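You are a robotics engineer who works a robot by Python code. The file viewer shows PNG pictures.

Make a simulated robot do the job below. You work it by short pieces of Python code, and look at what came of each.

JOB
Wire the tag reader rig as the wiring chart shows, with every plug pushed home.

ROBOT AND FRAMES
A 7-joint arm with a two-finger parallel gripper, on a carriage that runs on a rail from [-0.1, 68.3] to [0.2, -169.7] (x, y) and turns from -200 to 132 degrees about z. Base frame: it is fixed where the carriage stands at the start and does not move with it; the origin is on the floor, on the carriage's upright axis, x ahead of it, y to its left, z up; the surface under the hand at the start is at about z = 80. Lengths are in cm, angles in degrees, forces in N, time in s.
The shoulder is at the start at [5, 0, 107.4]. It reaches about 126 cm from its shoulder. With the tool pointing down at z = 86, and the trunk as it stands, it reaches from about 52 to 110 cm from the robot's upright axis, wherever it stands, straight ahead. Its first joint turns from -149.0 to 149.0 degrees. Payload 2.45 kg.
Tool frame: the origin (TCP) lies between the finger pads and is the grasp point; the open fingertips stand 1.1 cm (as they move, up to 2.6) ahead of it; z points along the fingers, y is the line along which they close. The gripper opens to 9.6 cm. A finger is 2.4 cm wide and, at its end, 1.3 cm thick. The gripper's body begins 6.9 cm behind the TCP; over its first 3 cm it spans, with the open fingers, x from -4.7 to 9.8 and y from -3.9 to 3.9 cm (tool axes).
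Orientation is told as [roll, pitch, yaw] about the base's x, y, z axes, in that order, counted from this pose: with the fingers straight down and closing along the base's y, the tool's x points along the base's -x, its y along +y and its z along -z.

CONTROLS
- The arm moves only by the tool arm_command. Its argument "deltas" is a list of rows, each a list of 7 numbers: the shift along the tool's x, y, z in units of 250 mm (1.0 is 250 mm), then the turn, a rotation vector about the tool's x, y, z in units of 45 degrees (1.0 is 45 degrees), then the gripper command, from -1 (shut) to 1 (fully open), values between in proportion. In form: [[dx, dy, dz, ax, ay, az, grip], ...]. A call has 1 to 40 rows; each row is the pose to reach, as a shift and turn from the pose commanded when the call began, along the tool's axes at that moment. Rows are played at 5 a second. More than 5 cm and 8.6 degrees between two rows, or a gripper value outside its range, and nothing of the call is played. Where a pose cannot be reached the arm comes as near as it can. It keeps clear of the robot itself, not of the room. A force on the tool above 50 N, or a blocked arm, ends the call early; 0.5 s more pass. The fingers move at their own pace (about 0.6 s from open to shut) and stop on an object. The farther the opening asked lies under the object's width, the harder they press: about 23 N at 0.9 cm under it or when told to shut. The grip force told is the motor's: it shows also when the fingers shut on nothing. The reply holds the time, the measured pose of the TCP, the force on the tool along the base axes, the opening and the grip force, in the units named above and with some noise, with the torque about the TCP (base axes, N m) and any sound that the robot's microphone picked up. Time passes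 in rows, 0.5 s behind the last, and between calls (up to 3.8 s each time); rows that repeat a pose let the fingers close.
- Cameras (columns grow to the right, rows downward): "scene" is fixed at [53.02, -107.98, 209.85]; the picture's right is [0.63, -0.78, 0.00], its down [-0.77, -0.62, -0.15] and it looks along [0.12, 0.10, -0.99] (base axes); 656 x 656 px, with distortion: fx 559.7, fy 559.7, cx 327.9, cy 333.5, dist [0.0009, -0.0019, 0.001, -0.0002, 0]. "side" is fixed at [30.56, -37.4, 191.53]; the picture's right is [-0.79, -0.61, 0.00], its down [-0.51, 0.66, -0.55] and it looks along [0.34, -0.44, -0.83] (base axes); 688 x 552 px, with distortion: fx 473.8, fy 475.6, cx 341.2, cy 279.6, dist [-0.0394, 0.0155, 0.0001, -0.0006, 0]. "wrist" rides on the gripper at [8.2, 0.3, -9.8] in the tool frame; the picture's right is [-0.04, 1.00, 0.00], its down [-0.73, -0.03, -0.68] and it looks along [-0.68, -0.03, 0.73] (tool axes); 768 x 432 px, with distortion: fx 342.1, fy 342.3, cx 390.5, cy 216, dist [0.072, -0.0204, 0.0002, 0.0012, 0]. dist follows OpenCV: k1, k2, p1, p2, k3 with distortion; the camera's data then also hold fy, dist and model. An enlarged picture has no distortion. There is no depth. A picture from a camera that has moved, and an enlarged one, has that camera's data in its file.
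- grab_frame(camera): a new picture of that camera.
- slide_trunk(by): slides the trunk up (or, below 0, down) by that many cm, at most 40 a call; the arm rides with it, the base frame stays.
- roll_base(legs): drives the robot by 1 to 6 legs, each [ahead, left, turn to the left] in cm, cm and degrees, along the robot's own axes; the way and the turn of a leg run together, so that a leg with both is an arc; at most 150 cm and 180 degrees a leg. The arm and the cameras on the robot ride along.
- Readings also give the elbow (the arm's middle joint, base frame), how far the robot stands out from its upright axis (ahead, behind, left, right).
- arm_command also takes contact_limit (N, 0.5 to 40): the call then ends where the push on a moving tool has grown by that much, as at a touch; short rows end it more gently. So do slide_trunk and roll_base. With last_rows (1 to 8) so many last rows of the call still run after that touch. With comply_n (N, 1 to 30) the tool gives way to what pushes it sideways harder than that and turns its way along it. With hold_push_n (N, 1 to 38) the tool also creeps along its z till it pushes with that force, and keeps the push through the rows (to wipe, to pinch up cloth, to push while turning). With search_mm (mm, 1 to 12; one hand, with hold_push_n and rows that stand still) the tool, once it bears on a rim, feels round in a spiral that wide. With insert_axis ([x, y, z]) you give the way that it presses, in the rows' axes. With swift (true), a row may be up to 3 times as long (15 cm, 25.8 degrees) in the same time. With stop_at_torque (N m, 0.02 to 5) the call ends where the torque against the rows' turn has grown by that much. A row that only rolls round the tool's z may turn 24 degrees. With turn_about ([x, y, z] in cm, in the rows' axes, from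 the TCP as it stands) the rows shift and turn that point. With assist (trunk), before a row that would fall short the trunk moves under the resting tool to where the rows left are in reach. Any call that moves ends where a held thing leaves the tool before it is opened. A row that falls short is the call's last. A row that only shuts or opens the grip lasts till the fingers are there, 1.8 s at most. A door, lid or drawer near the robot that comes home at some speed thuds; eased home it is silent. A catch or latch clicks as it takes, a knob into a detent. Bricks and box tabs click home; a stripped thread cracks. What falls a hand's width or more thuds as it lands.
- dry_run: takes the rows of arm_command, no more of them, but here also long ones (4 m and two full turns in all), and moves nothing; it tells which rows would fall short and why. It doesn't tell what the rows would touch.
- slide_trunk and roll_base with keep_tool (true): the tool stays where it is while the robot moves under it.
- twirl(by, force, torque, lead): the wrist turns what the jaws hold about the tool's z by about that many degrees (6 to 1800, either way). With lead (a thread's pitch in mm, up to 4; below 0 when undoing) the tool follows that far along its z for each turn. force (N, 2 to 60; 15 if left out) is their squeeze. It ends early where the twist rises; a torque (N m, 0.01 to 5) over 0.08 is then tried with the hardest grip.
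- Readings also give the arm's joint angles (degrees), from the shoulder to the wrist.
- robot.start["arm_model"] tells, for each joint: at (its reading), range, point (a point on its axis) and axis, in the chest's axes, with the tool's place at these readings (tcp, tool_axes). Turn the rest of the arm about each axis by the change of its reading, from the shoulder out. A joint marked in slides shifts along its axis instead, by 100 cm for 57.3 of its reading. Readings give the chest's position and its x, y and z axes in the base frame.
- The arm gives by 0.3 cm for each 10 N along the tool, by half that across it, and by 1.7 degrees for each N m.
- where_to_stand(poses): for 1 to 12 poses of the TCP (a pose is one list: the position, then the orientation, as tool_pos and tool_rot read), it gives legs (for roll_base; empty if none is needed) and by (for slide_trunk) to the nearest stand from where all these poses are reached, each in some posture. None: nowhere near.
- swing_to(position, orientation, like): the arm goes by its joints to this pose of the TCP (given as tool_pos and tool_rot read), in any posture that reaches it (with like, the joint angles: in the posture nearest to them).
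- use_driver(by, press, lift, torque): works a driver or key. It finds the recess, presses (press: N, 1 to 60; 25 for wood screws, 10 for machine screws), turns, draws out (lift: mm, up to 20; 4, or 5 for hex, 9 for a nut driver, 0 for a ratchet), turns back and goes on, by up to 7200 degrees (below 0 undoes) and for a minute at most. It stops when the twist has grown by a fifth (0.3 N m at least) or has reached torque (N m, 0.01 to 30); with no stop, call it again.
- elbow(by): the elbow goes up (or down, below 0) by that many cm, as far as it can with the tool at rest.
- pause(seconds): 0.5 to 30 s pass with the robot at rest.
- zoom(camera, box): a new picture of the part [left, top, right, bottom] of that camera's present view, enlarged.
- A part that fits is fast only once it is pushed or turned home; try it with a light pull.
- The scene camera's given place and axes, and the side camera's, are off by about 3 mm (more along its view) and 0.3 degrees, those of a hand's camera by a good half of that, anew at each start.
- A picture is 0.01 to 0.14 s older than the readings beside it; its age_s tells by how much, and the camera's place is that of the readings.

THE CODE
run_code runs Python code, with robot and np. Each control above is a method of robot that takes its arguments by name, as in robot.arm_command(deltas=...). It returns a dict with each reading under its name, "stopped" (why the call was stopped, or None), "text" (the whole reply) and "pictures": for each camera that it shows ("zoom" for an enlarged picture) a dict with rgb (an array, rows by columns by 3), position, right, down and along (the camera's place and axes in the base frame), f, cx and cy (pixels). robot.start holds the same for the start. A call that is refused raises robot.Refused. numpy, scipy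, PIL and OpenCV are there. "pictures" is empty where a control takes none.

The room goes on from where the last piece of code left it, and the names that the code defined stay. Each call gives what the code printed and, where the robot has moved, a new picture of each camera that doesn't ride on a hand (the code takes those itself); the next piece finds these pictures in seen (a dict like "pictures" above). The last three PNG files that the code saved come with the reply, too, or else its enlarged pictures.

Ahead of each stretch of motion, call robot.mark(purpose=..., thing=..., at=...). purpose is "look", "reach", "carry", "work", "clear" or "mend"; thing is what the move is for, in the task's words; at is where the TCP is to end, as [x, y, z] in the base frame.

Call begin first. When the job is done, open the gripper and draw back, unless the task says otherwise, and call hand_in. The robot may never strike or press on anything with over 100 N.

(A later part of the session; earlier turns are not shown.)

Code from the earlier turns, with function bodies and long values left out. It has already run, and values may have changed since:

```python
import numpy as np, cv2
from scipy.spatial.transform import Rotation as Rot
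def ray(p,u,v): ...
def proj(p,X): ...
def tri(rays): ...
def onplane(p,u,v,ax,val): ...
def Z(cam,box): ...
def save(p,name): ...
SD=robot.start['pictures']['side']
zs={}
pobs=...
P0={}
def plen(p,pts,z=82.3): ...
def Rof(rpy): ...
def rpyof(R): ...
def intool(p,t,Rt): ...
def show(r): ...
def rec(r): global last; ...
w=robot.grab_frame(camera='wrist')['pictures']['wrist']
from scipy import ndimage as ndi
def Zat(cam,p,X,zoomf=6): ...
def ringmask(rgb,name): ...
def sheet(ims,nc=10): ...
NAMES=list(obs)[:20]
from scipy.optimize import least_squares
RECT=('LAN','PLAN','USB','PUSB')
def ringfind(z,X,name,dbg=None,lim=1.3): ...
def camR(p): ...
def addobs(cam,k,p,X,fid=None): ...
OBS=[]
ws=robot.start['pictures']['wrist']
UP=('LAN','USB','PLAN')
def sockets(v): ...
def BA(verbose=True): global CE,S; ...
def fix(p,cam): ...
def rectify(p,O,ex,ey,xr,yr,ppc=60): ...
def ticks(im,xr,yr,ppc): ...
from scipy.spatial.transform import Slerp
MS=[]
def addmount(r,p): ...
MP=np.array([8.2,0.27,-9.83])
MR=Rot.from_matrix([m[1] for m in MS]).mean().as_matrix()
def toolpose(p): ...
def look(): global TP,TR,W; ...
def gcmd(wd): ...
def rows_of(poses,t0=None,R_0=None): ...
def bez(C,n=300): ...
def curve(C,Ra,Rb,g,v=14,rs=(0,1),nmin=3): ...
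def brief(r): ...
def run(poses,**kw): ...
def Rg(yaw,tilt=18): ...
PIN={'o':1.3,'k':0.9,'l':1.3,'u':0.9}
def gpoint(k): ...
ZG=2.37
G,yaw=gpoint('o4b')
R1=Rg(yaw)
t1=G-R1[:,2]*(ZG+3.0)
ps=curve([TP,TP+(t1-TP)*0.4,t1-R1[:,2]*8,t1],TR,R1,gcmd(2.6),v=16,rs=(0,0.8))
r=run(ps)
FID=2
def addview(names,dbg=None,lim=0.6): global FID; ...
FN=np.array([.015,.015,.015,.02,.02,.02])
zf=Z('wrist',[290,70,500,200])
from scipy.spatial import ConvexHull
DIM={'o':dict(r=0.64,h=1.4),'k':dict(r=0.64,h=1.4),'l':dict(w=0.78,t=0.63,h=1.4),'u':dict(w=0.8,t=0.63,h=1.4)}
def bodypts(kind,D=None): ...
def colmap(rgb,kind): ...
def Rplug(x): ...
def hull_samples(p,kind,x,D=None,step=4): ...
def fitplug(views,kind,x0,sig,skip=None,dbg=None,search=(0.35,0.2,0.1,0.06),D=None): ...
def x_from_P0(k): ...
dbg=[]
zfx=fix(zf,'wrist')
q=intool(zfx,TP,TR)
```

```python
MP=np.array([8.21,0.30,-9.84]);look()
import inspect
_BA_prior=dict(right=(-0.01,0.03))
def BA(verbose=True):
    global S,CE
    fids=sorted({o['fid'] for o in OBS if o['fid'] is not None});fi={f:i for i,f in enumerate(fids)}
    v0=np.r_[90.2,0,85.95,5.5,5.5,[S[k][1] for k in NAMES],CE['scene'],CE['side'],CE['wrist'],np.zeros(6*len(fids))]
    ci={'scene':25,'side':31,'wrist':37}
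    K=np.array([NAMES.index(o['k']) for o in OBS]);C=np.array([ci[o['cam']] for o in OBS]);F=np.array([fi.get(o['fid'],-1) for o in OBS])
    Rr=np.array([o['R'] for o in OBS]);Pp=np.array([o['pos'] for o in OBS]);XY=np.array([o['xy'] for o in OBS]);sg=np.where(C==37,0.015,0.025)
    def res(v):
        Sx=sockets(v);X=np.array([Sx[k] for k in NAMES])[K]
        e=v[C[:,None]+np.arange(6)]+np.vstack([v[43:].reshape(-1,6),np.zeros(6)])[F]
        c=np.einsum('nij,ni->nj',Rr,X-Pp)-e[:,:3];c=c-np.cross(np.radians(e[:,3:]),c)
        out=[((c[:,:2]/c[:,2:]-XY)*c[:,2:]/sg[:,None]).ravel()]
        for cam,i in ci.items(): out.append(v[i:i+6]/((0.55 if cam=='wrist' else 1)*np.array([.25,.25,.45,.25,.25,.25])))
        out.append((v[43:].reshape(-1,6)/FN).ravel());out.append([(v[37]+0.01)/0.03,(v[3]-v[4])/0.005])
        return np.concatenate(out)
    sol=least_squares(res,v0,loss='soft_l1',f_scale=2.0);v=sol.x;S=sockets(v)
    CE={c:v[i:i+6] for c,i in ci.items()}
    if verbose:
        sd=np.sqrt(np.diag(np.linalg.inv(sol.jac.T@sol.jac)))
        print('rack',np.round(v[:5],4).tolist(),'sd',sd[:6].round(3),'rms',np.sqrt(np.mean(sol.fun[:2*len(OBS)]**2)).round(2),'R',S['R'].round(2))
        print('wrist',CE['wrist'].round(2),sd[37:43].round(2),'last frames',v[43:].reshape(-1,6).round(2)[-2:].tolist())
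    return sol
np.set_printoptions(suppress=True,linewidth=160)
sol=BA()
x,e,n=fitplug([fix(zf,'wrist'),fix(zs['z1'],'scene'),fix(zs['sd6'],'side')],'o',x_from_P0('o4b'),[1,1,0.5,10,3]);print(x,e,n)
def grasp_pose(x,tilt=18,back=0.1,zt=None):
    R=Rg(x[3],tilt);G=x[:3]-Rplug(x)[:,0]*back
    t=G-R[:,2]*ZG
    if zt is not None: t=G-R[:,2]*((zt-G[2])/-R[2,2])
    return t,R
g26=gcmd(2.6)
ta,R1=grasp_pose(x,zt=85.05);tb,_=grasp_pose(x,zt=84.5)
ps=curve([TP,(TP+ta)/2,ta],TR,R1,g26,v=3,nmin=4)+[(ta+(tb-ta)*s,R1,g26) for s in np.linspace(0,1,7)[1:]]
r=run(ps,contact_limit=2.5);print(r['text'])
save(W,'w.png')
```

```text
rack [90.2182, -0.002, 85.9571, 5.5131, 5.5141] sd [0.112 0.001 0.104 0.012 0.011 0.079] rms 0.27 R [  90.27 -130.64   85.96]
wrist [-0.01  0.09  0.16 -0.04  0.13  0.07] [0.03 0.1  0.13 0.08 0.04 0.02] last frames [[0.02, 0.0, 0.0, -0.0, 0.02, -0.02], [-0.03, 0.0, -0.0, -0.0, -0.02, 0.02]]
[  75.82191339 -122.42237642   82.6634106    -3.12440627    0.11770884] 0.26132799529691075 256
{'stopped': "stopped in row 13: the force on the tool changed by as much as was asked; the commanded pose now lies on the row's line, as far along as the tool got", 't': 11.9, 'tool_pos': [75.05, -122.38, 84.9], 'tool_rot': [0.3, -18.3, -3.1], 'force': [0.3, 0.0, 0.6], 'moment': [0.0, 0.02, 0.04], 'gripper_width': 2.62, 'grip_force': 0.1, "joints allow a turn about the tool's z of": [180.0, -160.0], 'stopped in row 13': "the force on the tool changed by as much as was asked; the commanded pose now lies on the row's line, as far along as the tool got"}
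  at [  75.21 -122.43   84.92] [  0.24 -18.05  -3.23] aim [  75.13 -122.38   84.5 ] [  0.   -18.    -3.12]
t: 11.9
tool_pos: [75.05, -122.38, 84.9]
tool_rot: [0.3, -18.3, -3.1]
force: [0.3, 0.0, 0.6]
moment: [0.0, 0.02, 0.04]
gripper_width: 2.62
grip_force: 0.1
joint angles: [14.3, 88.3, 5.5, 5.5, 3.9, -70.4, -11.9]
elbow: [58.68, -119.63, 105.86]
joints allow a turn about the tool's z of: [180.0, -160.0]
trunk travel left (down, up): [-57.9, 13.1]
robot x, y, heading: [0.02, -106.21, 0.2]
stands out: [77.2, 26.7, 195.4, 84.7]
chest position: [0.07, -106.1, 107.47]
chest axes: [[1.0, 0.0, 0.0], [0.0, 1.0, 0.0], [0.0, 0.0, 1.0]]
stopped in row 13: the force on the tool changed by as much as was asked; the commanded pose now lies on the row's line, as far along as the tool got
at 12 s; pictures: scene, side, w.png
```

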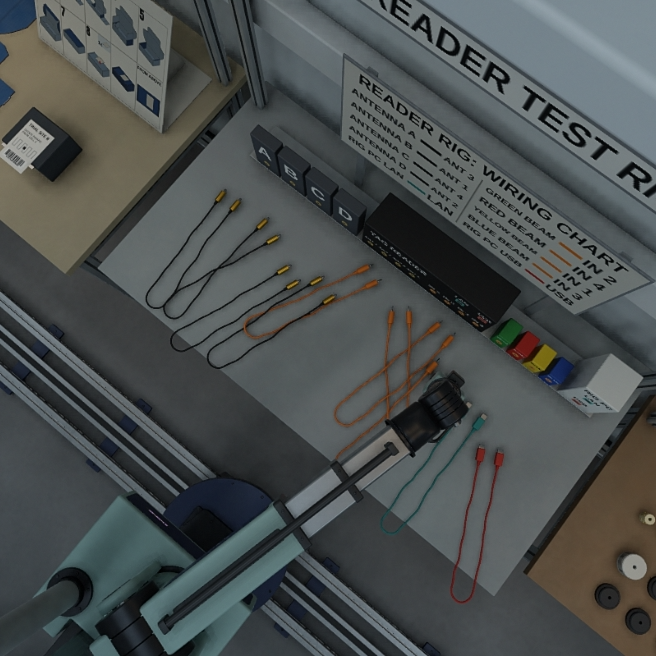

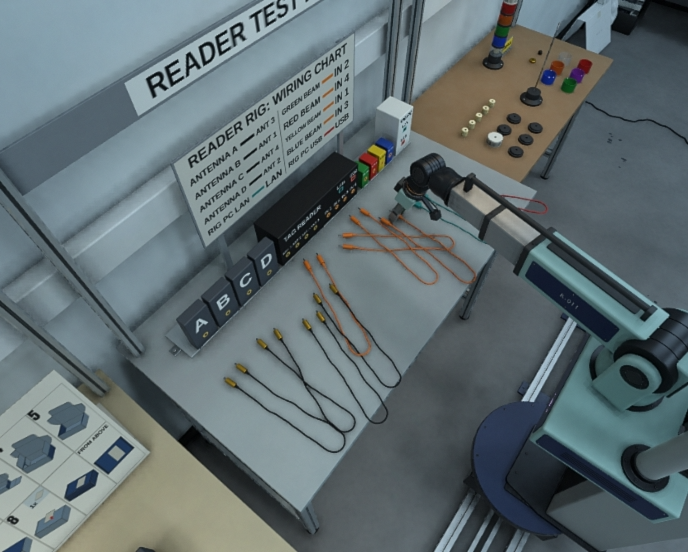

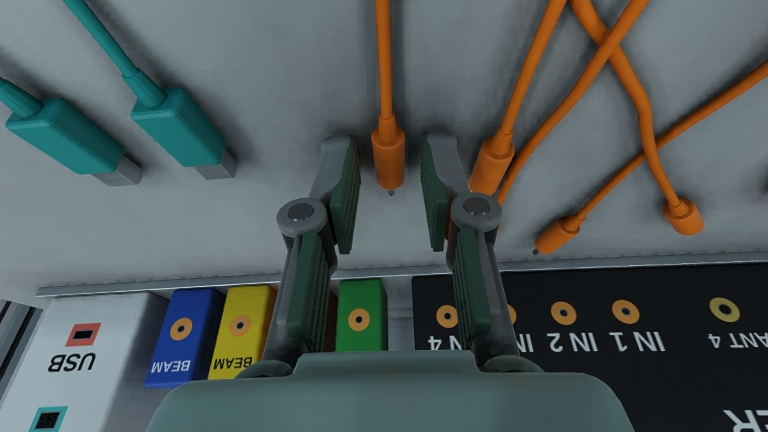

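```python
dbg=[];addview(['PUSB','Bl','Y','G','IN2','IN1','ANT4'],dbg);sol=BA()
r=run([(TP,TR,-1)]*2)
def inhand(kind,x0=None,dbg=None,sig=(0.4,0.1,0.25,2,6)):
    # plug pose from the hand camera; returns pose in base frame and in the tool frame
    Wf=fix(W,'wrist')
    z=fix(Z('wrist',[310,105,470,215]),'wrist')
    if x0 is None:
        C=TP+TR@HC;a=TR@HA;x0=np.r_[C,np.degrees(np.arctan2(a[1],a[0])),np.degrees(np.arcsin(a[2]))]
    def skip(q,uv,p): return False
    x,e,n=fitplug([z],kind,x0,sig,dbg=dbg,search=(0.25,0.15,0.08,0.05))
    return x,e,n,TR.T@(x[:3]-TP),TR.T@Rplug(x)[:,0]
HC=TR.T@(x[:3]-TP);HA=TR.T@Rplug(x)[:,0];print('before',HC.round(2),HA.round(3))
dbg=[];xh,e,n,hc,ha=inhand('o',dbg=dbg);print(xh.round(2),e,n,hc.round(2),ha.round(3))
save(dbg[0],'f.png')
```

```text
PUSB [ 0.   -0.18  0.05] 88; Bl [ 0.   -0.13  0.03] 177; Y [ 0.   -0.11  0.02] 48; G [ 0.   -0.06 -0.  ] 115; IN2 [ 0.   -0.01 -0.03] 113; IN1 [ 0.    0.01 -0.04] 121; ANT4 [ 0.    0.03 -0.06] 89; 
rack [90.2085, -0.0019, 86.0197, 5.5107, 5.5117] sd [0.107 0.001 0.103 0.012 0.011 0.073] rms 0.29 R [  90.26 -130.65   86.02]
wrist [-0.01  0.08  0.1  -0.09  0.13  0.08] [0.03 0.1  0.13 0.08 0.03 0.02] last frames [[-0.04, 0.03, 0.02, -0.01, -0.02, 0.02], [0.0, -0.03, -0.02, 0.01, 0.0, 0.01]]
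{'stopped': None, 't': 12.8, 'tool_pos': [75.05, -122.38, 84.9], 'tool_rot': [0.3, -18.3, -3.1], 'force': [-0.8, -0.6, 0.1], 'mean force': [0.06, -0.24, 0.24], 'moment': [0.03, 0.02, 0.01], 'gripper_width': 1.27, 'grip_force': 22.5, "joints allow a turn about the tool's z of": [180.0, -160.0]}
  at [  75.21 -122.42   84.92] [  0.25 -18.05  -3.23] aim [  75.21 -122.43   84.92] [  0.24 -18.05  -3.23]
before [0.12 0.02 2.33] [-0.951  0.001  0.308]
[  75.94 -122.47   82.65   -3.04    2.53] 0.41742463700724936 76 [ 0.01 -0.02  2.38] [-0.964  0.002  0.267]
at 13 s; pictures: scene, side, f.png
```

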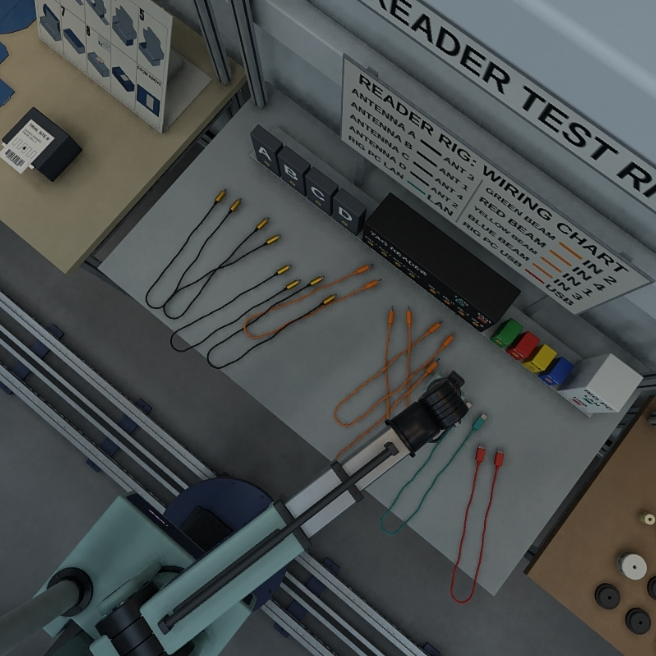

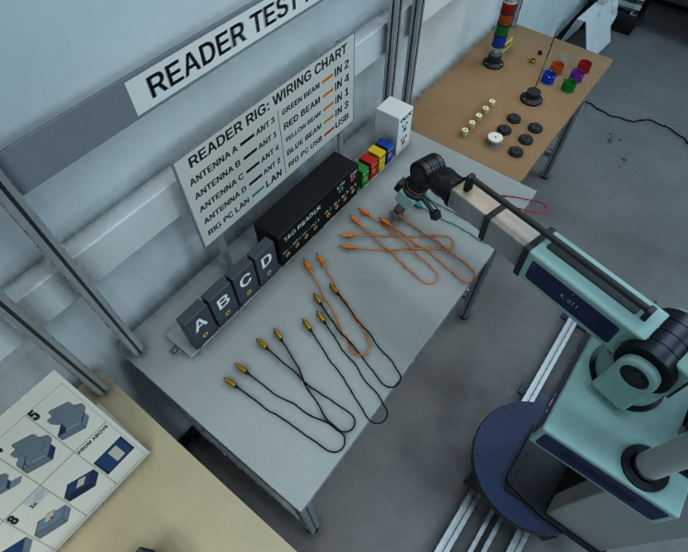

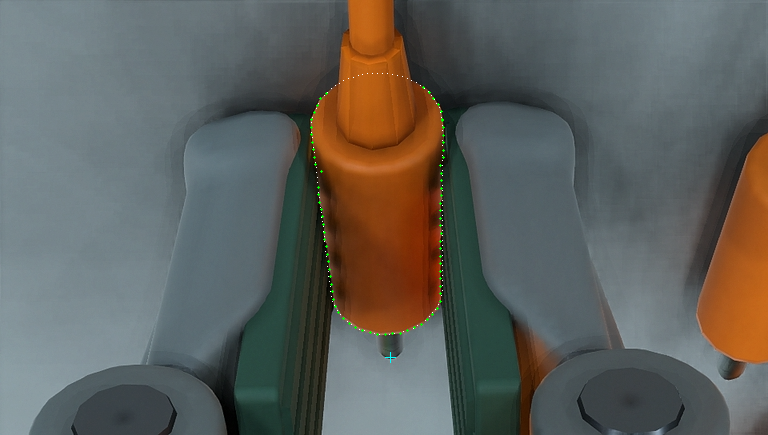

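```python
xh,e,n,HC,HA=inhand('o',sig=(0.4,0.1,0.1,0.5,0.7));print(xh.round(2),HC.round(2),HA.round(3))
NRM=np.array([1,0.002,0])
def pose_for(sock,kind,gap,dy=0,dz=0):
    # tool pose that puts the held plug on the socket's axis with its tip 'gap' in front of the panel
    tilt=np.degrees(np.arctan2(HA[2],-HA[0]));yaw=0.11-np.degrees(np.arcsin(HA[1]))
    R=Rg(yaw,tilt);tip=S[sock]-NRM*gap+[0,dy,dz]
    return tip-R@(HC+HA*(1.4+PIN[kind])),R
def carry(sock,kind,gap=0.7,up=4.5,back=4,v=10,mid=None,dry=False):
    t1,R1=pose_for(sock,kind,gap)
    C=[TP,TP+[0,0,up]]+([] if mid is None else list(mid))+[t1+[-back,0,0.8],t1]
    ps=curve(C,TR,R1,-1,v=v,rs=(0.1,0.85))
    if dry: return ps
    return run(ps)
robot.mark(purpose='carry',thing='orange cable plug to the red beam socket',at=pose_for('R','o',-1.3)[0].round(1).tolist())
r=carry('R','o')
save(W,'w.png')
dbg=[];xh,e,n,hc,ha=inhand('o',dbg=dbg);print(xh.round(2),e,n,hc.round(2),ha.round(3))
save(dbg[0],'f.png')
```

```text
[  75.91 -122.47   82.7    -3.13    0.38] [ 0.02 -0.02  2.32] [-0.953  0.     0.303]
{'stopped': None, 't': 15.3, 'tool_pos': [85.97, -130.48, 88.3], 'tool_rot': [-0.2, -17.8, 0.1], 'force': [-0.4, -0.5, -0.7], 'moment': [-0.02, -0.01, 0.0], 'gripper_width': 1.27, 'grip_force': 22.6, "joints allow a turn about the tool's z of": [190.0, -150.0]}
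  at [  86.09 -130.53   88.22] [ -0.14 -17.81  -0.22] aim [  86.18 -130.64   88.24] [  0.   -17.67   0.09]
[  86.8  -130.55   85.96    0.12    1.85] 0.5296396212413942 61 [ 0.02 -0.02  2.37] [-0.961  0.007  0.275]
at 15 s; pictures: scene, side, w.png, f.png
```

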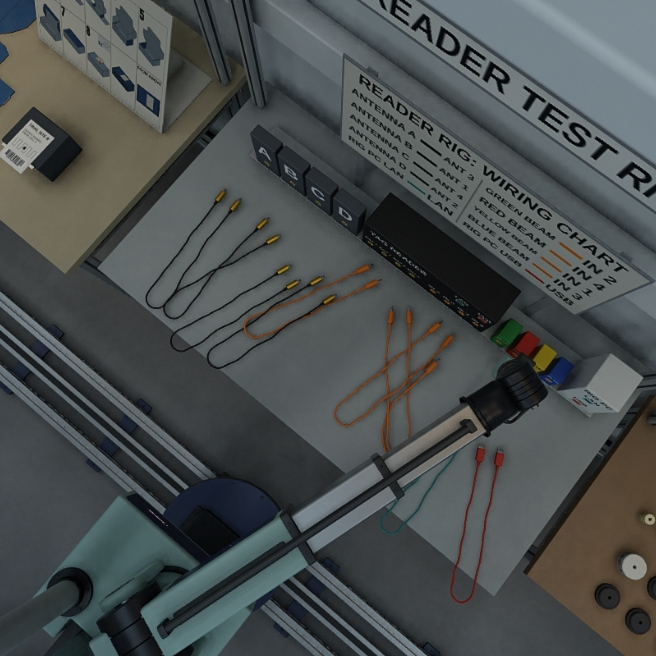

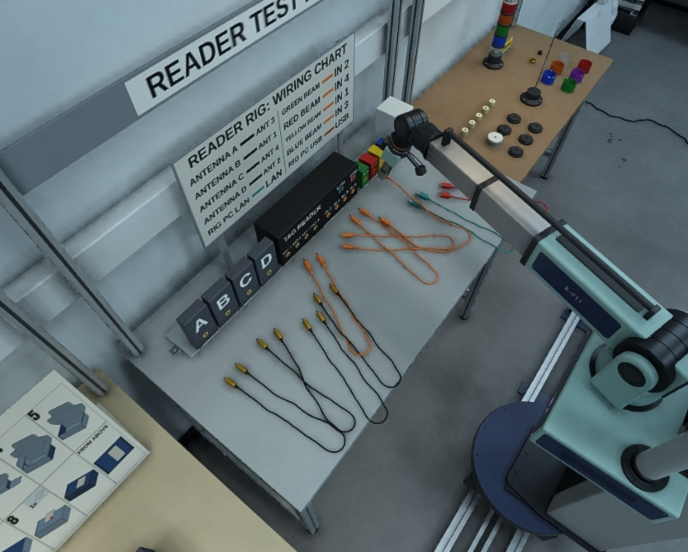

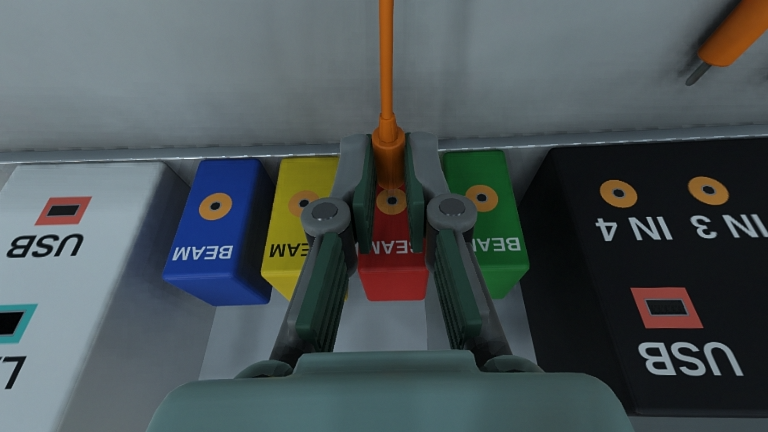

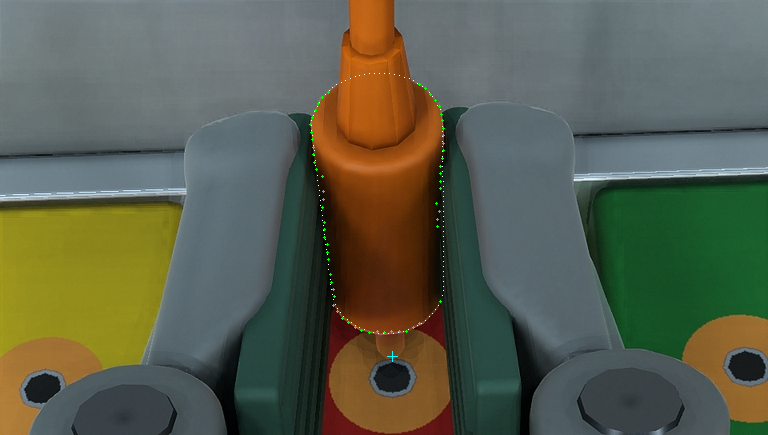

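```python
look();print(TP.round(2),rpyof(TR).round(2))
dbg=[];addview(['PUSB','Bl','IN4','IN3','USB'],dbg);sol=BA()
save(sheet(dbg,5),'rings.png')
def align(sock,kind,name='f.png'):
    z=fix(Z('wrist',[340,140,440,230]),'wrist');im=np.clip(z['rgb']*1.3,0,255).astype(np.uint8).copy()
    tip=TP+TR@(HC+HA*(1.4+PIN[kind]));a=TR@HA
    hit=tip+a*((S[sock]-tip)@NRM)/(a@NRM)
    for X,c in((tip,(0,255,255)),(S[sock],(255,255,255)),(hit,(255,0,255))):
        cv2.drawMarker(im,tuple(int(round(a)) for a in proj(z,X)),c,0,13,1)
    save(im,name);print('tip',tip.round(2),'socket',S[sock].round(2),'axis meets panel off by',(hit-S[sock]).round(2));return z
z=align('R','o')
zz=Zat('side',fix(SD,'side'),TP+TR@HC);save(zz,'s.png')
```

```text
[  86.09 -130.53   88.22] [ -0.14 -17.81  -0.22]
PUSB [ 0.   -0.16 -0.23] 89; Bl [ 0.   -0.06 -0.24] 177; IN4 [ 0.    0.14 -0.25] 130; IN3 [ 0.    0.16 -0.26] 97; USB [ 0.    0.16 -0.22] 98; 
rack [90.1491, -0.0023, 86.1407, 5.5111, 5.5127] sd [0.102 0.001 0.108 0.01  0.01  0.07 ] rms 0.33 R [  90.21 -130.62   86.14]
wrist [-0.02  0.27 -0.03  0.07  0.15  0.06] [0.03 0.1  0.12 0.07 0.03 0.02] last frames [[0.01, -0.06, -0.01, 0.02, 0.01, 0.0], [-0.02, 0.03, -0.01, -0.01, -0.01, -0.01]]
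tip [  89.48 -130.57   86.01] socket [  90.21 -130.62   86.14] axis meets panel off by [-0.    0.05 -0.13]
at 15 s; pictures: rings.png, f.png, s.png
```

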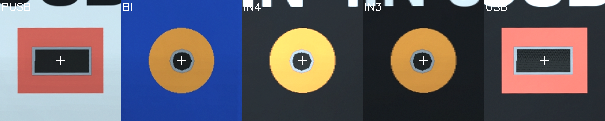

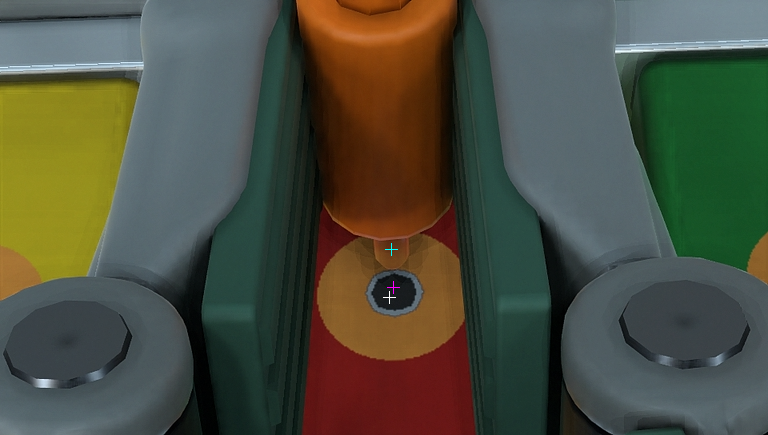

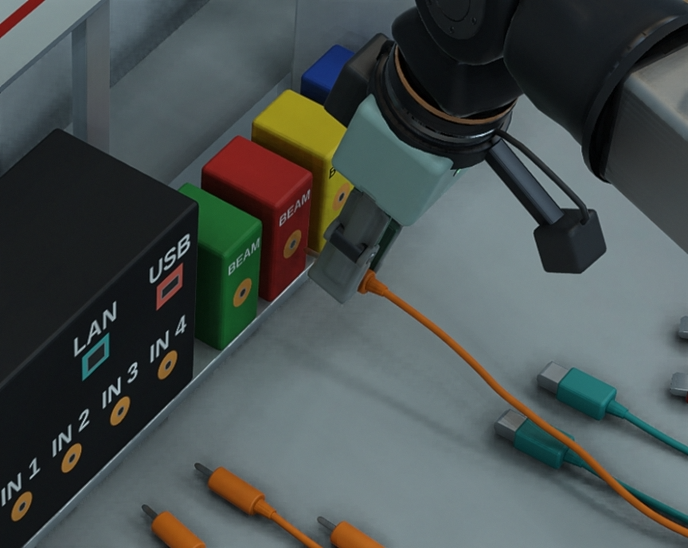

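```python
for fn in ([.015,.02],[.06,.12],[.1,.2]):
    FN=np.repeat(fn,3);sol=BA();print('cost',sol.cost.round(1));print(sol.x[43:].reshape(-1,6).round(2))
print(np.array([m[0] for m in MS]).round(2))
print(np.array([np.degrees(Rot.from_matrix(m[1]@MR.T).as_rotvec()) for m in MS]).round(2))
print(np.diff([S[k][1] for k in NAMES]).round(3))
```

```text
rack [90.1491, -0.0023, 86.1407, 5.5111, 5.5127] sd [0.102 0.001 0.108 0.01  0.01  0.07 ] rms 0.33 R [  90.21 -130.62   86.14]
wrist [-0.02  0.27 -0.03  0.07  0.15  0.06] [0.03 0.1  0.12 0.07 0.03 0.02] last frames [[0.01, -0.06, -0.01, 0.02, 0.01, 0.0], [-0.02, 0.03, -0.01, -0.01, -0.01, -0.01]]
cost 28.2
[[ 0.   -0.   -0.    0.01 -0.    0.01]
 [ 0.03  0.    0.01 -0.01  0.02 -0.02]
 [-0.02  0.01  0.02 -0.   -0.01  0.02]
 [ 0.01 -0.06 -0.01  0.02  0.01  0.  ]
 [-0.02  0.03 -0.01 -0.01 -0.01 -0.01]]
rack [90.0916, -0.0023, 85.9873, 5.5074, 5.509] sd [0.159 0.001 0.146 0.012 0.012 0.094] rms 0.19 R [  90.15 -130.64   85.99]
wrist [-0.01  0.08  0.03  0.01  0.1   0.06] [0.03 0.12 0.17 0.1  0.07 0.06] last frames [[0.01, -0.04, -0.03, 0.05, 0.02, 0.03], [-0.05, 0.05, -0.04, -0.03, 0.01, -0.02]]
cost 8.0
[[ 0.02 -0.   -0.    0.    0.01  0.04]
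 [ 0.06 -0.01  0.05 -0.01  0.01 -0.03]
 [-0.05  0.01  0.03 -0.01  0.02  0.03]
 [ 0.01 -0.04 -0.03  0.05  0.02  0.03]
 [-0.05  0.05 -0.04 -0.03  0.01 -0.02]]
rack [90.0481, -0.0018, 85.9862, 5.5057, 5.5071] sd [0.174 0.002 0.161 0.013 0.013 0.11 ] rms 0.17 R [  90.09 -130.65   85.99]
wrist [-0.01  0.04 -0.   -0.    0.07  0.06] [0.03 0.12 0.18 0.11 0.09 0.09] last frames [[0.0, -0.03, -0.03, 0.05, 0.02, 0.04], [-0.07, 0.06, -0.05, -0.01, 0.05, -0.01]]
cost 5.9
[[ 0.03  0.   -0.   -0.02  0.02  0.06]
 [ 0.08 -0.02  0.06 -0.01  0.02 -0.01]
 [-0.07  0.01  0.03 -0.02  0.04  0.04]
 [ 0.   -0.03 -0.03  0.05  0.02  0.04]
 [-0.07  0.06 -0.05 -0.01  0.05 -0.01]]
[[ 8.29  0.34 -9.9 ]
 [ 8.14  0.14 -9.85]
 [ 8.22  0.43 -9.88]
 [ 8.    0.29 -9.84]
 [ 8.    0.3  -9.84]
 [ 8.11  0.3  -9.73]]
[[ 0.03 -0.04 -0.03]
 [-0.03  0.04  0.03]
 [ 0.14  0.14  0.16]
 [ 0.1   0.25  0.13]
 [ 0.09  0.25  0.13]
 [ 0.04 -0.01  0.3 ]]
[-7.79  -7.814 -7.796 -7.608 -4.001 -3.999 -4.002 -5.999 -3.996 -4.007 -3.996  5.987 -5.994 -6.504 -4.503 -4.498 -4.498 -7.502 -0.   ]
at 15 s; pictures: none, as the robot has not moved
```

```python
OFF=dict(zip(NAMES,[49.0,41.2,33.4,25.6,18,14,10,6,0,-4,-8,-12,-6,-12,-18.5,-23,-27.5,-32,-39.5,-39.5]))
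def sockets(v):
    x0,sl,z0=v[:3];y0=v[5]
    return {k:np.array([x0+sl*(y0+OFF[k]+105),y0+OFF[k],z0+(5.5 if k in UP else 0)]) for k in NAMES}
RV=np.array([90.1,-0.002,86.0,0,0,-107.64])
FN=np.repeat([.06,.09],3)
def BA(verbose=True):
    global S,CE,RV,FE,NRM
    fids=sorted({o['fid'] for o in OBS if o['fid'] is not None});fi={f:i for i,f in enumerate(fids)}
    v0=np.r_[RV,CE['scene'],CE['side'],CE['wrist'],np.concatenate([FE.get(f,np.zeros(6)) for f in fids])]
    ci={'scene':6,'side':12,'wrist':18}
    K=np.array([NAMES.index(o['k']) for o in OBS]);C=np.array([ci[o['cam']] for o in OBS]);F=np.array([fi.get(o['fid'],-1) for o in OBS])
    Rr=np.array([o['R'] for o in OBS]);Pp=np.array([o['pos'] for o in OBS]);XY=np.array([o['xy'] for o in OBS]);sg=np.where(C==18,0.01,0.015)
    def res(v):
        Sx=sockets(v);X=np.array([Sx[k] for k in NAMES])[K]
        e=v[C[:,None]+np.arange(6)]+np.vstack([v[24:].reshape(-1,6),np.zeros(6)])[F]
        c=np.einsum('nij,ni->nj',Rr,X-Pp)-e[:,:3];c=c-np.cross(np.radians(e[:,3:]),c)
        out=[((c[:,:2]/c[:,2:]-XY)*c[:,2:]/sg[:,None]).ravel()]
        for cam,i in ci.items(): out.append(v[i:i+6]/((0.55 if cam=='wrist' else 1)*np.array([.25,.25,.45,.25,.25,.25])))
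        out.append((v[24:].reshape(-1,6)/FN).ravel());out.append([(v[18]+0.01)/0.03,v[3],v[4],(v[2]-86.0)/0.08])
        return np.concatenate(out)
    sol=least_squares(res,v0,loss='soft_l1',f_scale=2.0);v=sol.x;S=sockets(v);RV=v[:6]
    CE={c:v[i:i+6] for c,i in ci.items()};FE={f:v[24+6*i:30+6*i] for f,i in fi.items()};NRM=np.array([1,-RV[1],0])
    if verbose:
        print('rack',np.round(RV[[0,1,2,5]],4).tolist(),'rms',np.sqrt(np.mean(sol.fun[:2*len(OBS)]**2)).round(2),'wrist',CE['wrist'].round(2),'frame',FE[fids[-1]].round(2))
    return sol
FE={};sol=BA()
def fixe(p,e):
    R=camR(p);q=dict(p);q['position']=p['position']+R@e[:3]
    q['right'],q['down'],q['along']=(R@Rot.from_rotvec(np.radians(e[3:])).as_matrix()).T;return q
MR=Rot.from_matrix([m[1] for m in MS]).mean().as_matrix();MP=np.array([8.17,0.30,-9.83])
for k,sc,sd in[('o4b','z1','sd6'),('o4a','z1','sd6'),('o3a','z1','sd6'),('o2a','z1','sd6'),('k1a','z0','sd8'),('k3a','z0','sd7'),('la','sc4','sd4'),('ua','sc4','sd4')]:
    x_,e,n=fitplug([fix(zs[sc],'scene'),fix(zs[sd],'side')],k[0],x_from_P0(k),[1,1,1,10,10]);print(k,x_.round(2),round(e,2),n)
# camera pose at the grasp picture
o=[o for o in OBS if o['fid']==3][0];pg=fixe(dict(position=o['pos'],right=o['R'][:,0],down=o['R'][:,1],along=o['R'][:,2]),CE['wrist']+FE[3])
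tg,Rg_=toolpose(fixe(pg,-CE['wrist']));print('tool at grasp',tg.round(2),rpyof(Rg_).round(2))
Wc=fixe(W,CE['wrist']+FE[4]);tn,Rn=toolpose(fixe(W,FE[4]));print('tool now',tn.round(2),rpyof(Rn).round(2))
z=Z('wrist',[310,105,470,215]);zg=dict(z);zg.update({k:pg[k] for k in('position','right','down','along')})
for sig in([.4,.2,.02,1,.5],[.4,.2,.5,1,.5],[.4,.2,.5,1,5]):
    xg,e,n=fitplug([zg],'o',[75.85,-122.45,82.64,-3.1,0],sig,search=(0.25,0.15,0.08,0.05));print(xg.round(2),e,n)
```

```text
rack [90.0894, -0.0021, 86.0016, -107.6269] rms 0.33 wrist [-0.01  0.07  0.04 -0.02  0.11  0.07] frame [-0.06  0.06 -0.05 -0.02  0.03 -0.03]
o4b [  75.74 -122.46   82.71   -3.15   -0.02] 0.24 177
o4a [  76.85 -118.17   82.76   -3.73   -1.86] 0.19 176
o3a [  84.42 -113.04   82.7   -12.19   -0.22] 0.21 175
o2a [  80.1  -103.87   82.7    30.06    0.04] 0.23 178
k1a [ 77.56 -54.06  82.66   4.43  -0.08] 0.48 179
k3a [ 73.07 -77.28  82.65 -19.39   1.16] 0.48 178
la [  73.3  -129.76   82.67    0.8    -0.53] 0.19 177
ua [  68.17 -138.36   82.68   25.16   -0.55] 0.42 208
tool at grasp [  75.15 -122.38   84.91] [  0.29 -18.13  -3.12]
tool now [  86.05 -130.55   88.32] [ -0.13 -17.93  -0.05]
[  75.82 -122.46   82.64   -2.95    0.12] 0.8766802729907447 59
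[  75.71 -122.45   82.73   -2.87    0.08] 0.5334804406179758 59
[  75.81 -122.46   82.63   -2.97    1.99] 0.547197738682587 60
at 15 s; pictures: 192_zoom.png
```

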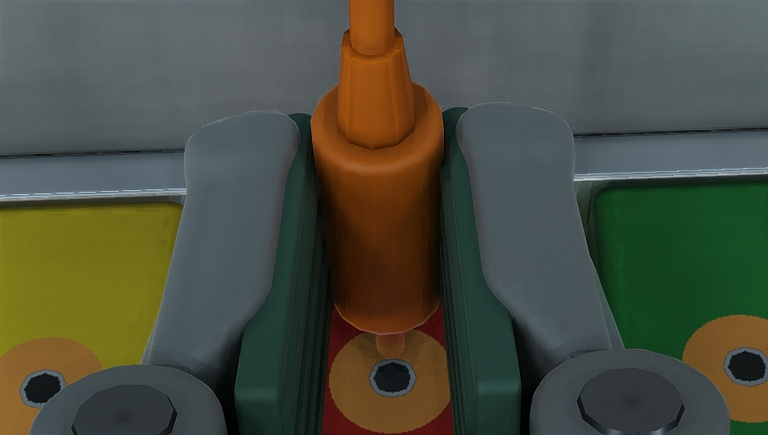

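```python
ZP=82.68
xg=np.array([75.76,-122.455,ZP,-3.05,0.0]);HC=Rg_.T@(xg[:3]-tg);HA=Rg_.T@Rplug(xg)[:,0];print(HC.round(2),HA.round(3))
TP,TR=tn,Rn
def tipnow(kind): return TP+TR@(HC+HA*(1.4+PIN[kind]))
print('tip-socket',(tipnow('o')-S['R']).round(2))
t1,R1=pose_for('R','o',0.35)
ps=[(TP+(t1-TP)*0.5,R1,-1),(t1,R1,-1)]+[(pose_for('R','o',g)[0],R1,-1) for g in np.arange(0.2,-1.46,-0.15)]
robot.mark(purpose='work',thing='push the orange plug home in the red beam socket',at=pose_for('R','o',-1.3)[0].round(1).tolist())
r=run(ps,contact_limit=6);print(r['text'])
print('tip-socket',(tipnow('o')-S['R']).round(2))
z=Z('wrist',[310,105,470,235]);save(z,'f.png')
```

```text
[ 0.11 -0.05  2.31] [-0.95  -0.     0.311]
tip-socket [-0.78  0.02  0.08]
{'stopped': "stopped in row 14: the force on the tool changed by as much as was asked; the commanded pose now lies on the row's line, as far along as the tool got", 't': 18.5, 'tool_pos': [87.56, -130.73, 88.2], 'tool_rot': [0.0, -18.4, 0.4], 'force': [-0.2, 0.0, 2.0], 'moment': [-0.02, -0.07, -0.03], 'gripper_width': 1.27, 'grip_force': 22.8, "joints allow a turn about the tool's z of": [190.0, -150.0], 'stopped in row 14': "the force on the tool changed by as much as was asked; the commanded pose now lies on the row's line, as far along as the tool got"}
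  at [  87.6  -130.71   88.14] [  0.12 -18.32   0.32] aim [  88.28 -130.58   88.23] [  0.   -18.13   0.13]
t: 18.5
tool_pos: [87.56, -130.73, 88.2]
tool_rot: [0.0, -18.4, 0.4]
force: [-0.2, 0.0, 2.0]
moment: [-0.02, -0.07, -0.03]
gripper_width: 1.27
grip_force: 22.8
joint angles: [18.1, 91.0, 9.6, 9.6, 6.1, -73.5, -19.2]
elbow: [71.23, -127.68, 108.4]
joints allow a turn about the tool's z of: [190.0, -150.0]
trunk travel left (down, up): [-57.9, 13.1]
robot x, y, heading: [0.02, -106.21, 0.2]
stands out: [89.5, 26.7, 195.4, 84.7]
chest position: [0.06, -106.1, 107.47]
chest axes: [[1.0, 0.0001, 0.0002], [-0.0001, 1.0, 0.0], [-0.0002, 0.0, 1.0]]
stopped in row 14: the force on the tool changed by as much as was asked; the commanded pose now lies on the row's line, as far along as the tool got
tip-socket [ 0.78 -0.11 -0.08]
at 18 s; pictures: scene, side, f.png
```

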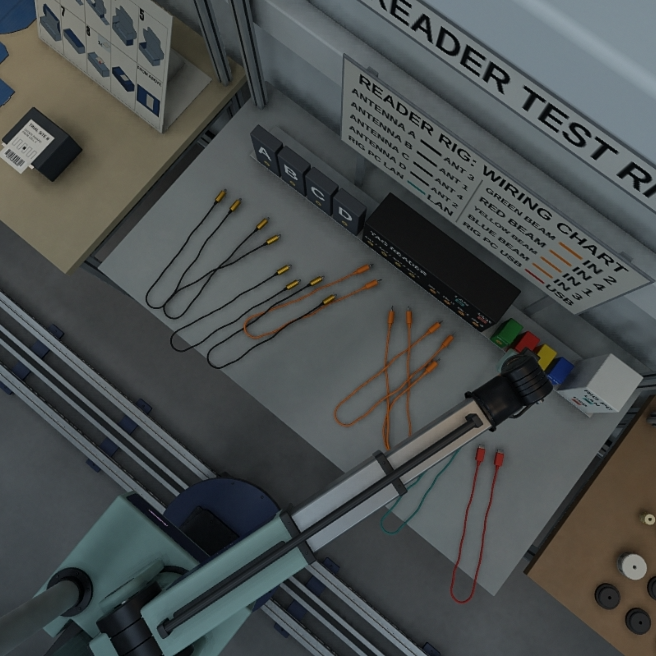

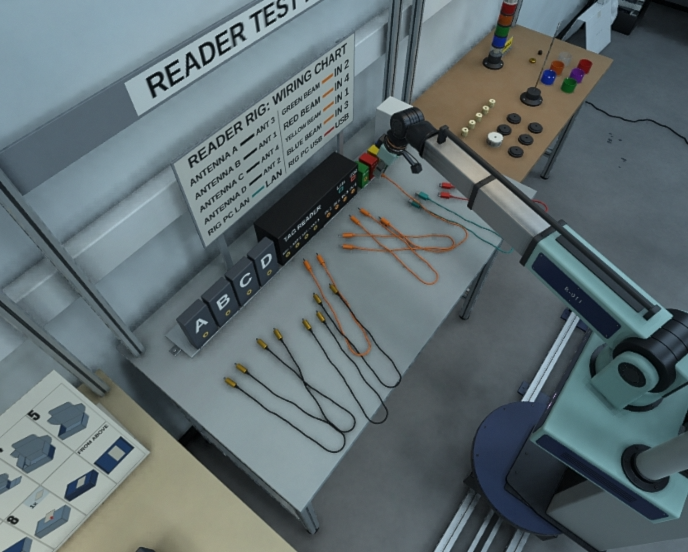

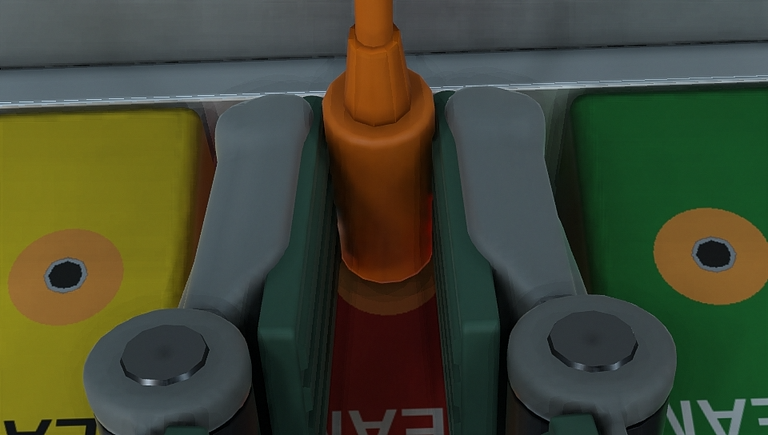

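```python
FILLED=set()
def visible(Wf):
    out=[]
    for k in NAMES:
        if k in FILLED: continue
        c=S[k]-Wf['position']
        if c@Wf['along']<5 or np.linalg.norm(c)>40: continue
        h=1.15 if k in RECT else 0.9
        uv=proj(Wf,[S[k]+[0,a*h,b*0.9] for a in(-1,0,1) for b in(-1,0,1)])
        if uv[:,0].min()<4 or uv[:,0].max()>764 or uv[:,1].min()<4 or uv[:,1].max()>428: continue
        wd=(last['gripper_width']-1.27)*18
        if any((u>297-wd-max(0,v-230)*0.2 and u<482+wd+max(0,v-230)*0.25 and v>128) or (v>368 and 145<u<635) for u,v in uv): continue
        out.append(k)
    return out
def loc(extra=(),dbg=None,verbose=True):
    # locate the present hand picture against the rack
    global FID,TP,TR,EW
    Wf=fix(W,'wrist');n=0
    for k in visible(Wf)+list(extra):
        dist=np.dot(S[k]-Wf['position'],Wf['along']);zf=float(np.clip(432/(342/dist*4.2),1.5,6))
        z=Zat('wrist',Wf,S[k],zf)
        Xc,sc=(holefind if k in extra else ringfind)(z,S[k],k,dbg=dbg,lim=0.6)
        if np.linalg.norm(Xc-S[k])<0.5 and sc>25: addobs('wrist',k,z,Xc,fid=FID);n+=1
    if n:
        BA(verbose);e=FE[FID];FID+=1
    else: e=np.zeros(6)
    EW=CE['wrist']+e;TP,TR=toolpose(fixe(W,e))
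    if verbose: print('  located by',n,'rings:',TP.round(2),rpyof(TR).round(2))
def holefind(z,X,name,dbg=None,lim=0.6):
    n=161;s=np.linspace(-1.6,1.6,n);yy,zz=np.meshgrid(s,s);px=s[1]-s[0];X=np.array(X,float)
    pts=np.stack([np.full(n*n,X[0]-0.025),X[1]-yy.ravel(),X[2]-zz.ravel()],1)
    uv=proj(z,pts).astype(np.float32)
    im=cv2.remap(z['rgb'],uv[:,0].reshape(n,n),uv[:,1].reshape(n,n),cv2.INTER_LINEAR,borderMode=cv2.BORDER_REPLICATE)
    a=im.astype(float);m=a.max(2)-a.min(2) if name in RECT else a[...,0]-a[...,2]
    if name in RECT:
        hw,hh=(0.70,0.53) if 'LAN' in name else (0.73,0.35)
        D=np.maximum(np.abs(yy)-hw,np.abs(zz)-hh)
    else: D=np.hypot(yy,zz)-(0.30 if name in('G','R','Y','Bl') or name[:2]=='IN' else 0.40)
    Kp=((D>0)&(D<0.1)).astype(float);Kn=((D<0)&(D>-0.1)).astype(float)
    c=cv2.filter2D(m,-1,Kp/Kp.sum()-Kn/Kn.sum(),borderType=cv2.BORDER_REPLICATE)
    c2=np.where(np.hypot(yy,zz)<lim,c,-1e9);i,j=np.unravel_index(np.argmax(c2),c.shape)
    cm=ndi.label(c2>0.8*c[i,j])[0];cm=cm==cm[i,j];ii,jj=ndi.center_of_mass((c-0.8*c[i,j])*cm)
    X=np.array([X[0],X[1]-(s[0]+jj*px),X[2]-(s[0]+ii*px)])
    if dbg is not None:
        im=np.clip(im*1.4,0,255).astype(np.uint8).copy();cv2.drawMarker(im,(int(round(jj)),int(round(ii))),(255,255,255),0,9,1);im=im[20:-20,20:-20].copy();cv2.putText(im,name,(1,10),0,0.35,(255,255,255));dbg.append(im)
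    return X,float(c[i,j])
FILLED.add('R')
loc();print('tip-socket',(tipnow('o')-S['R']).round(2))
t0=TP.copy();R_=TR.copy()
ps=[(t0+NRM*d+[0,0.03,0.04],R_,-1) for d in np.arange(0.12,1.0,0.12)]
ps+= [ps[-1]]
r=run(ps,contact_limit=20);print(r['text'])
loc();print('tip-socket',(tipnow('o')-S['R']).round(2))
z=Z('wrist',[310,105,470,235]);save(z,'f.png')
```

```text
rack [90.1136, -0.0016, 85.997, -107.6586] rms 0.33 wrist [-0.01  0.09  0.05 -0.03  0.1   0.09] frame [ 0.07  0.04 -0.03 -0.05  0.06  0.01]
  located by 3 rings: [  87.6  -130.62   88.2 ] [  0.15 -18.37   0.35]
tip-socket [ 0.77  0.01 -0.01]
{'stopped': None, 't': 20.6, 'tool_pos': [88.19, -130.57, 88.34], 'tool_rot': [-0.1, -17.7, 0.3], 'force': [-8.4, -2.3, -0.7], 'moment': [-0.05, 0.2, -0.09], 'gripper_width': 1.27, 'grip_force': 23.1, "joints allow a turn about the tool's z of": [190.0, -150.0], 'heard': 'snap'}
  at [  88.18 -130.62   88.14] [ -0.09 -17.58   0.27] aim [  88.56 -130.59   88.24] [  0.15 -18.37   0.35]
t: 20.6
tool_pos: [88.19, -130.57, 88.34]
tool_rot: [-0.1, -17.7, 0.3]
force: [-8.4, -2.3, -0.7]
moment: [-0.05, 0.2, -0.09]
gripper_width: 1.27
grip_force: 23.1
joint angles: [17.8, 91.0, 9.9, 9.9, 5.5, -74.3, -18.7]
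elbow: [72.35, -127.3, 108.57]
joints allow a turn about the tool's z of: [190.0, -150.0]
trunk travel left (down, up): [-57.9, 13.1]
robot x, y, heading: [0.02, -106.21, 0.2]
stands out: [90.2, 26.7, 195.4, 84.7]
chest position: [0.12, -106.11, 107.38]
chest axes: [[1.0, -0.0001, 0.0006], [0.0001, 1.0, 0.0002], [-0.0006, -0.0002, 1.0]]
heard: snap
rack [90.1282, -0.0016, 85.9934, -107.6644] rms 0.33 wrist [-0.01  0.1   0.05 -0.03  0.1   0.09] frame [ 0.01  0.05 -0.05 -0.04  0.02  0.03]
  located by 3 rings: [  88.17 -130.61   88.22] [ -0.05 -17.63   0.26]
tip-socket [ 1.3   0.02 -0.03]
at 21 s; pictures: scene, side, f.png
```

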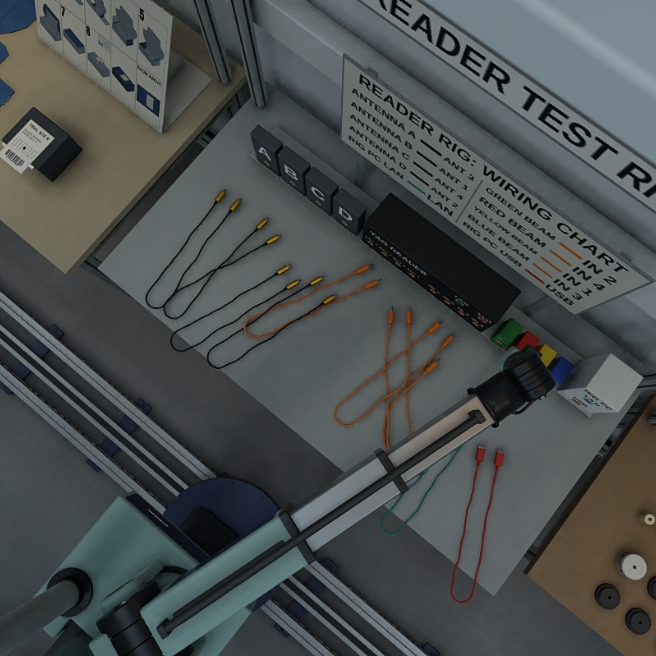

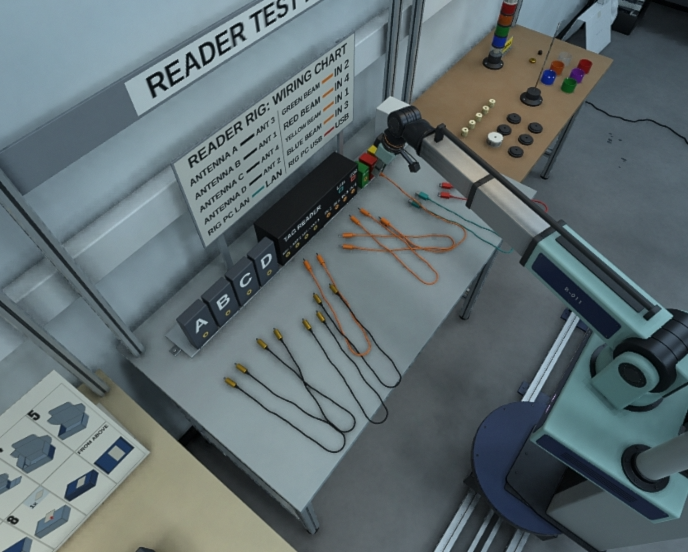

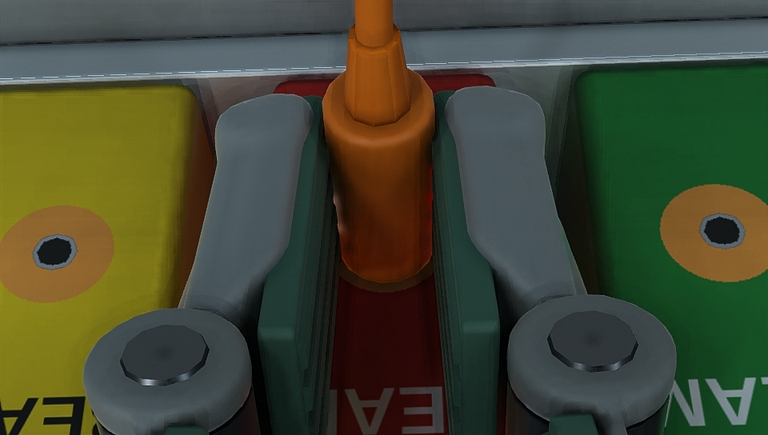

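```python
def shift(ds,g=-1,**kw):
    gs=g if isinstance(g,(list,tuple)) else [g]*len(ds)
    return run([(TP+np.array(d),TR,gg) for d,gg in zip(ds,gs)],**kw)
robot.mark(purpose='work',thing='light pull on the orange plug in the red beam socket',at=TP.round(1).tolist())
r=shift([-NRM*0.3,-NRM*0.53,-NRM*0.53,-NRM*0.53]);print(r['text'])
loc();print('tip-socket',(tipnow('o')-S['R']).round(2))
```

```text
{'stopped': None, 't': 21.6, 'tool_pos': [88.17, -130.57, 88.31], 'tool_rot': [-0.1, -18.3, 0.3], 'force': [1.8, -2.4, 0.3], 'mean force': [0.83, -2.61, 0.39], 'moment': [-0.05, 0.02, -0.09], 'gripper_width': 1.27, 'grip_force': 22.8, "joints allow a turn about the tool's z of": [190.0, -150.0]}
  at [  88.21 -130.69   88.1 ] [ -0.06 -18.17   0.28] aim [  87.64 -130.61   88.22] [ -0.05 -17.63   0.26]
t: 21.6
tool_pos: [88.17, -130.57, 88.31]
tool_rot: [-0.1, -18.3, 0.3]
force: [1.8, -2.4, 0.3]
mean force: [0.83, -2.61, 0.39]
moment: [-0.05, 0.02, -0.09]
gripper_width: 1.27
grip_force: 22.8
joint angles: [17.8, 91.0, 9.8, 9.8, 5.7, -73.6, -18.8]
elbow: [71.57, -127.44, 108.75]
joints allow a turn about the tool's z of: [190.0, -150.0]
trunk travel left (down, up): [-57.9, 13.1]
robot x, y, heading: [0.02, -106.21, 0.2]
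stands out: [90.0, 26.7, 195.4, 84.7]
chest position: [0.07, -106.11, 107.47]
chest axes: [[1.0, 0.0002, -0.0001], [-0.0002, 1.0, 0.0002], [0.0001, -0.0002, 1.0]]
rack [90.1512, -0.0014, 85.9924, -107.6776] rms 0.33 wrist [-0.01  0.12  0.05 -0.04  0.1   0.1 ] frame [ 0.05  0.03 -0.08 -0.04  0.04  0.  ]
  located by 3 rings: [  88.16 -130.63   88.17] [ -0.05 -18.21   0.3 ]
tip-socket [ 1.29  0.01 -0.04]
at 22 s; pictures: scene, side, 209_zoom.png, 210_zoom.png, 211_zoom.png
```

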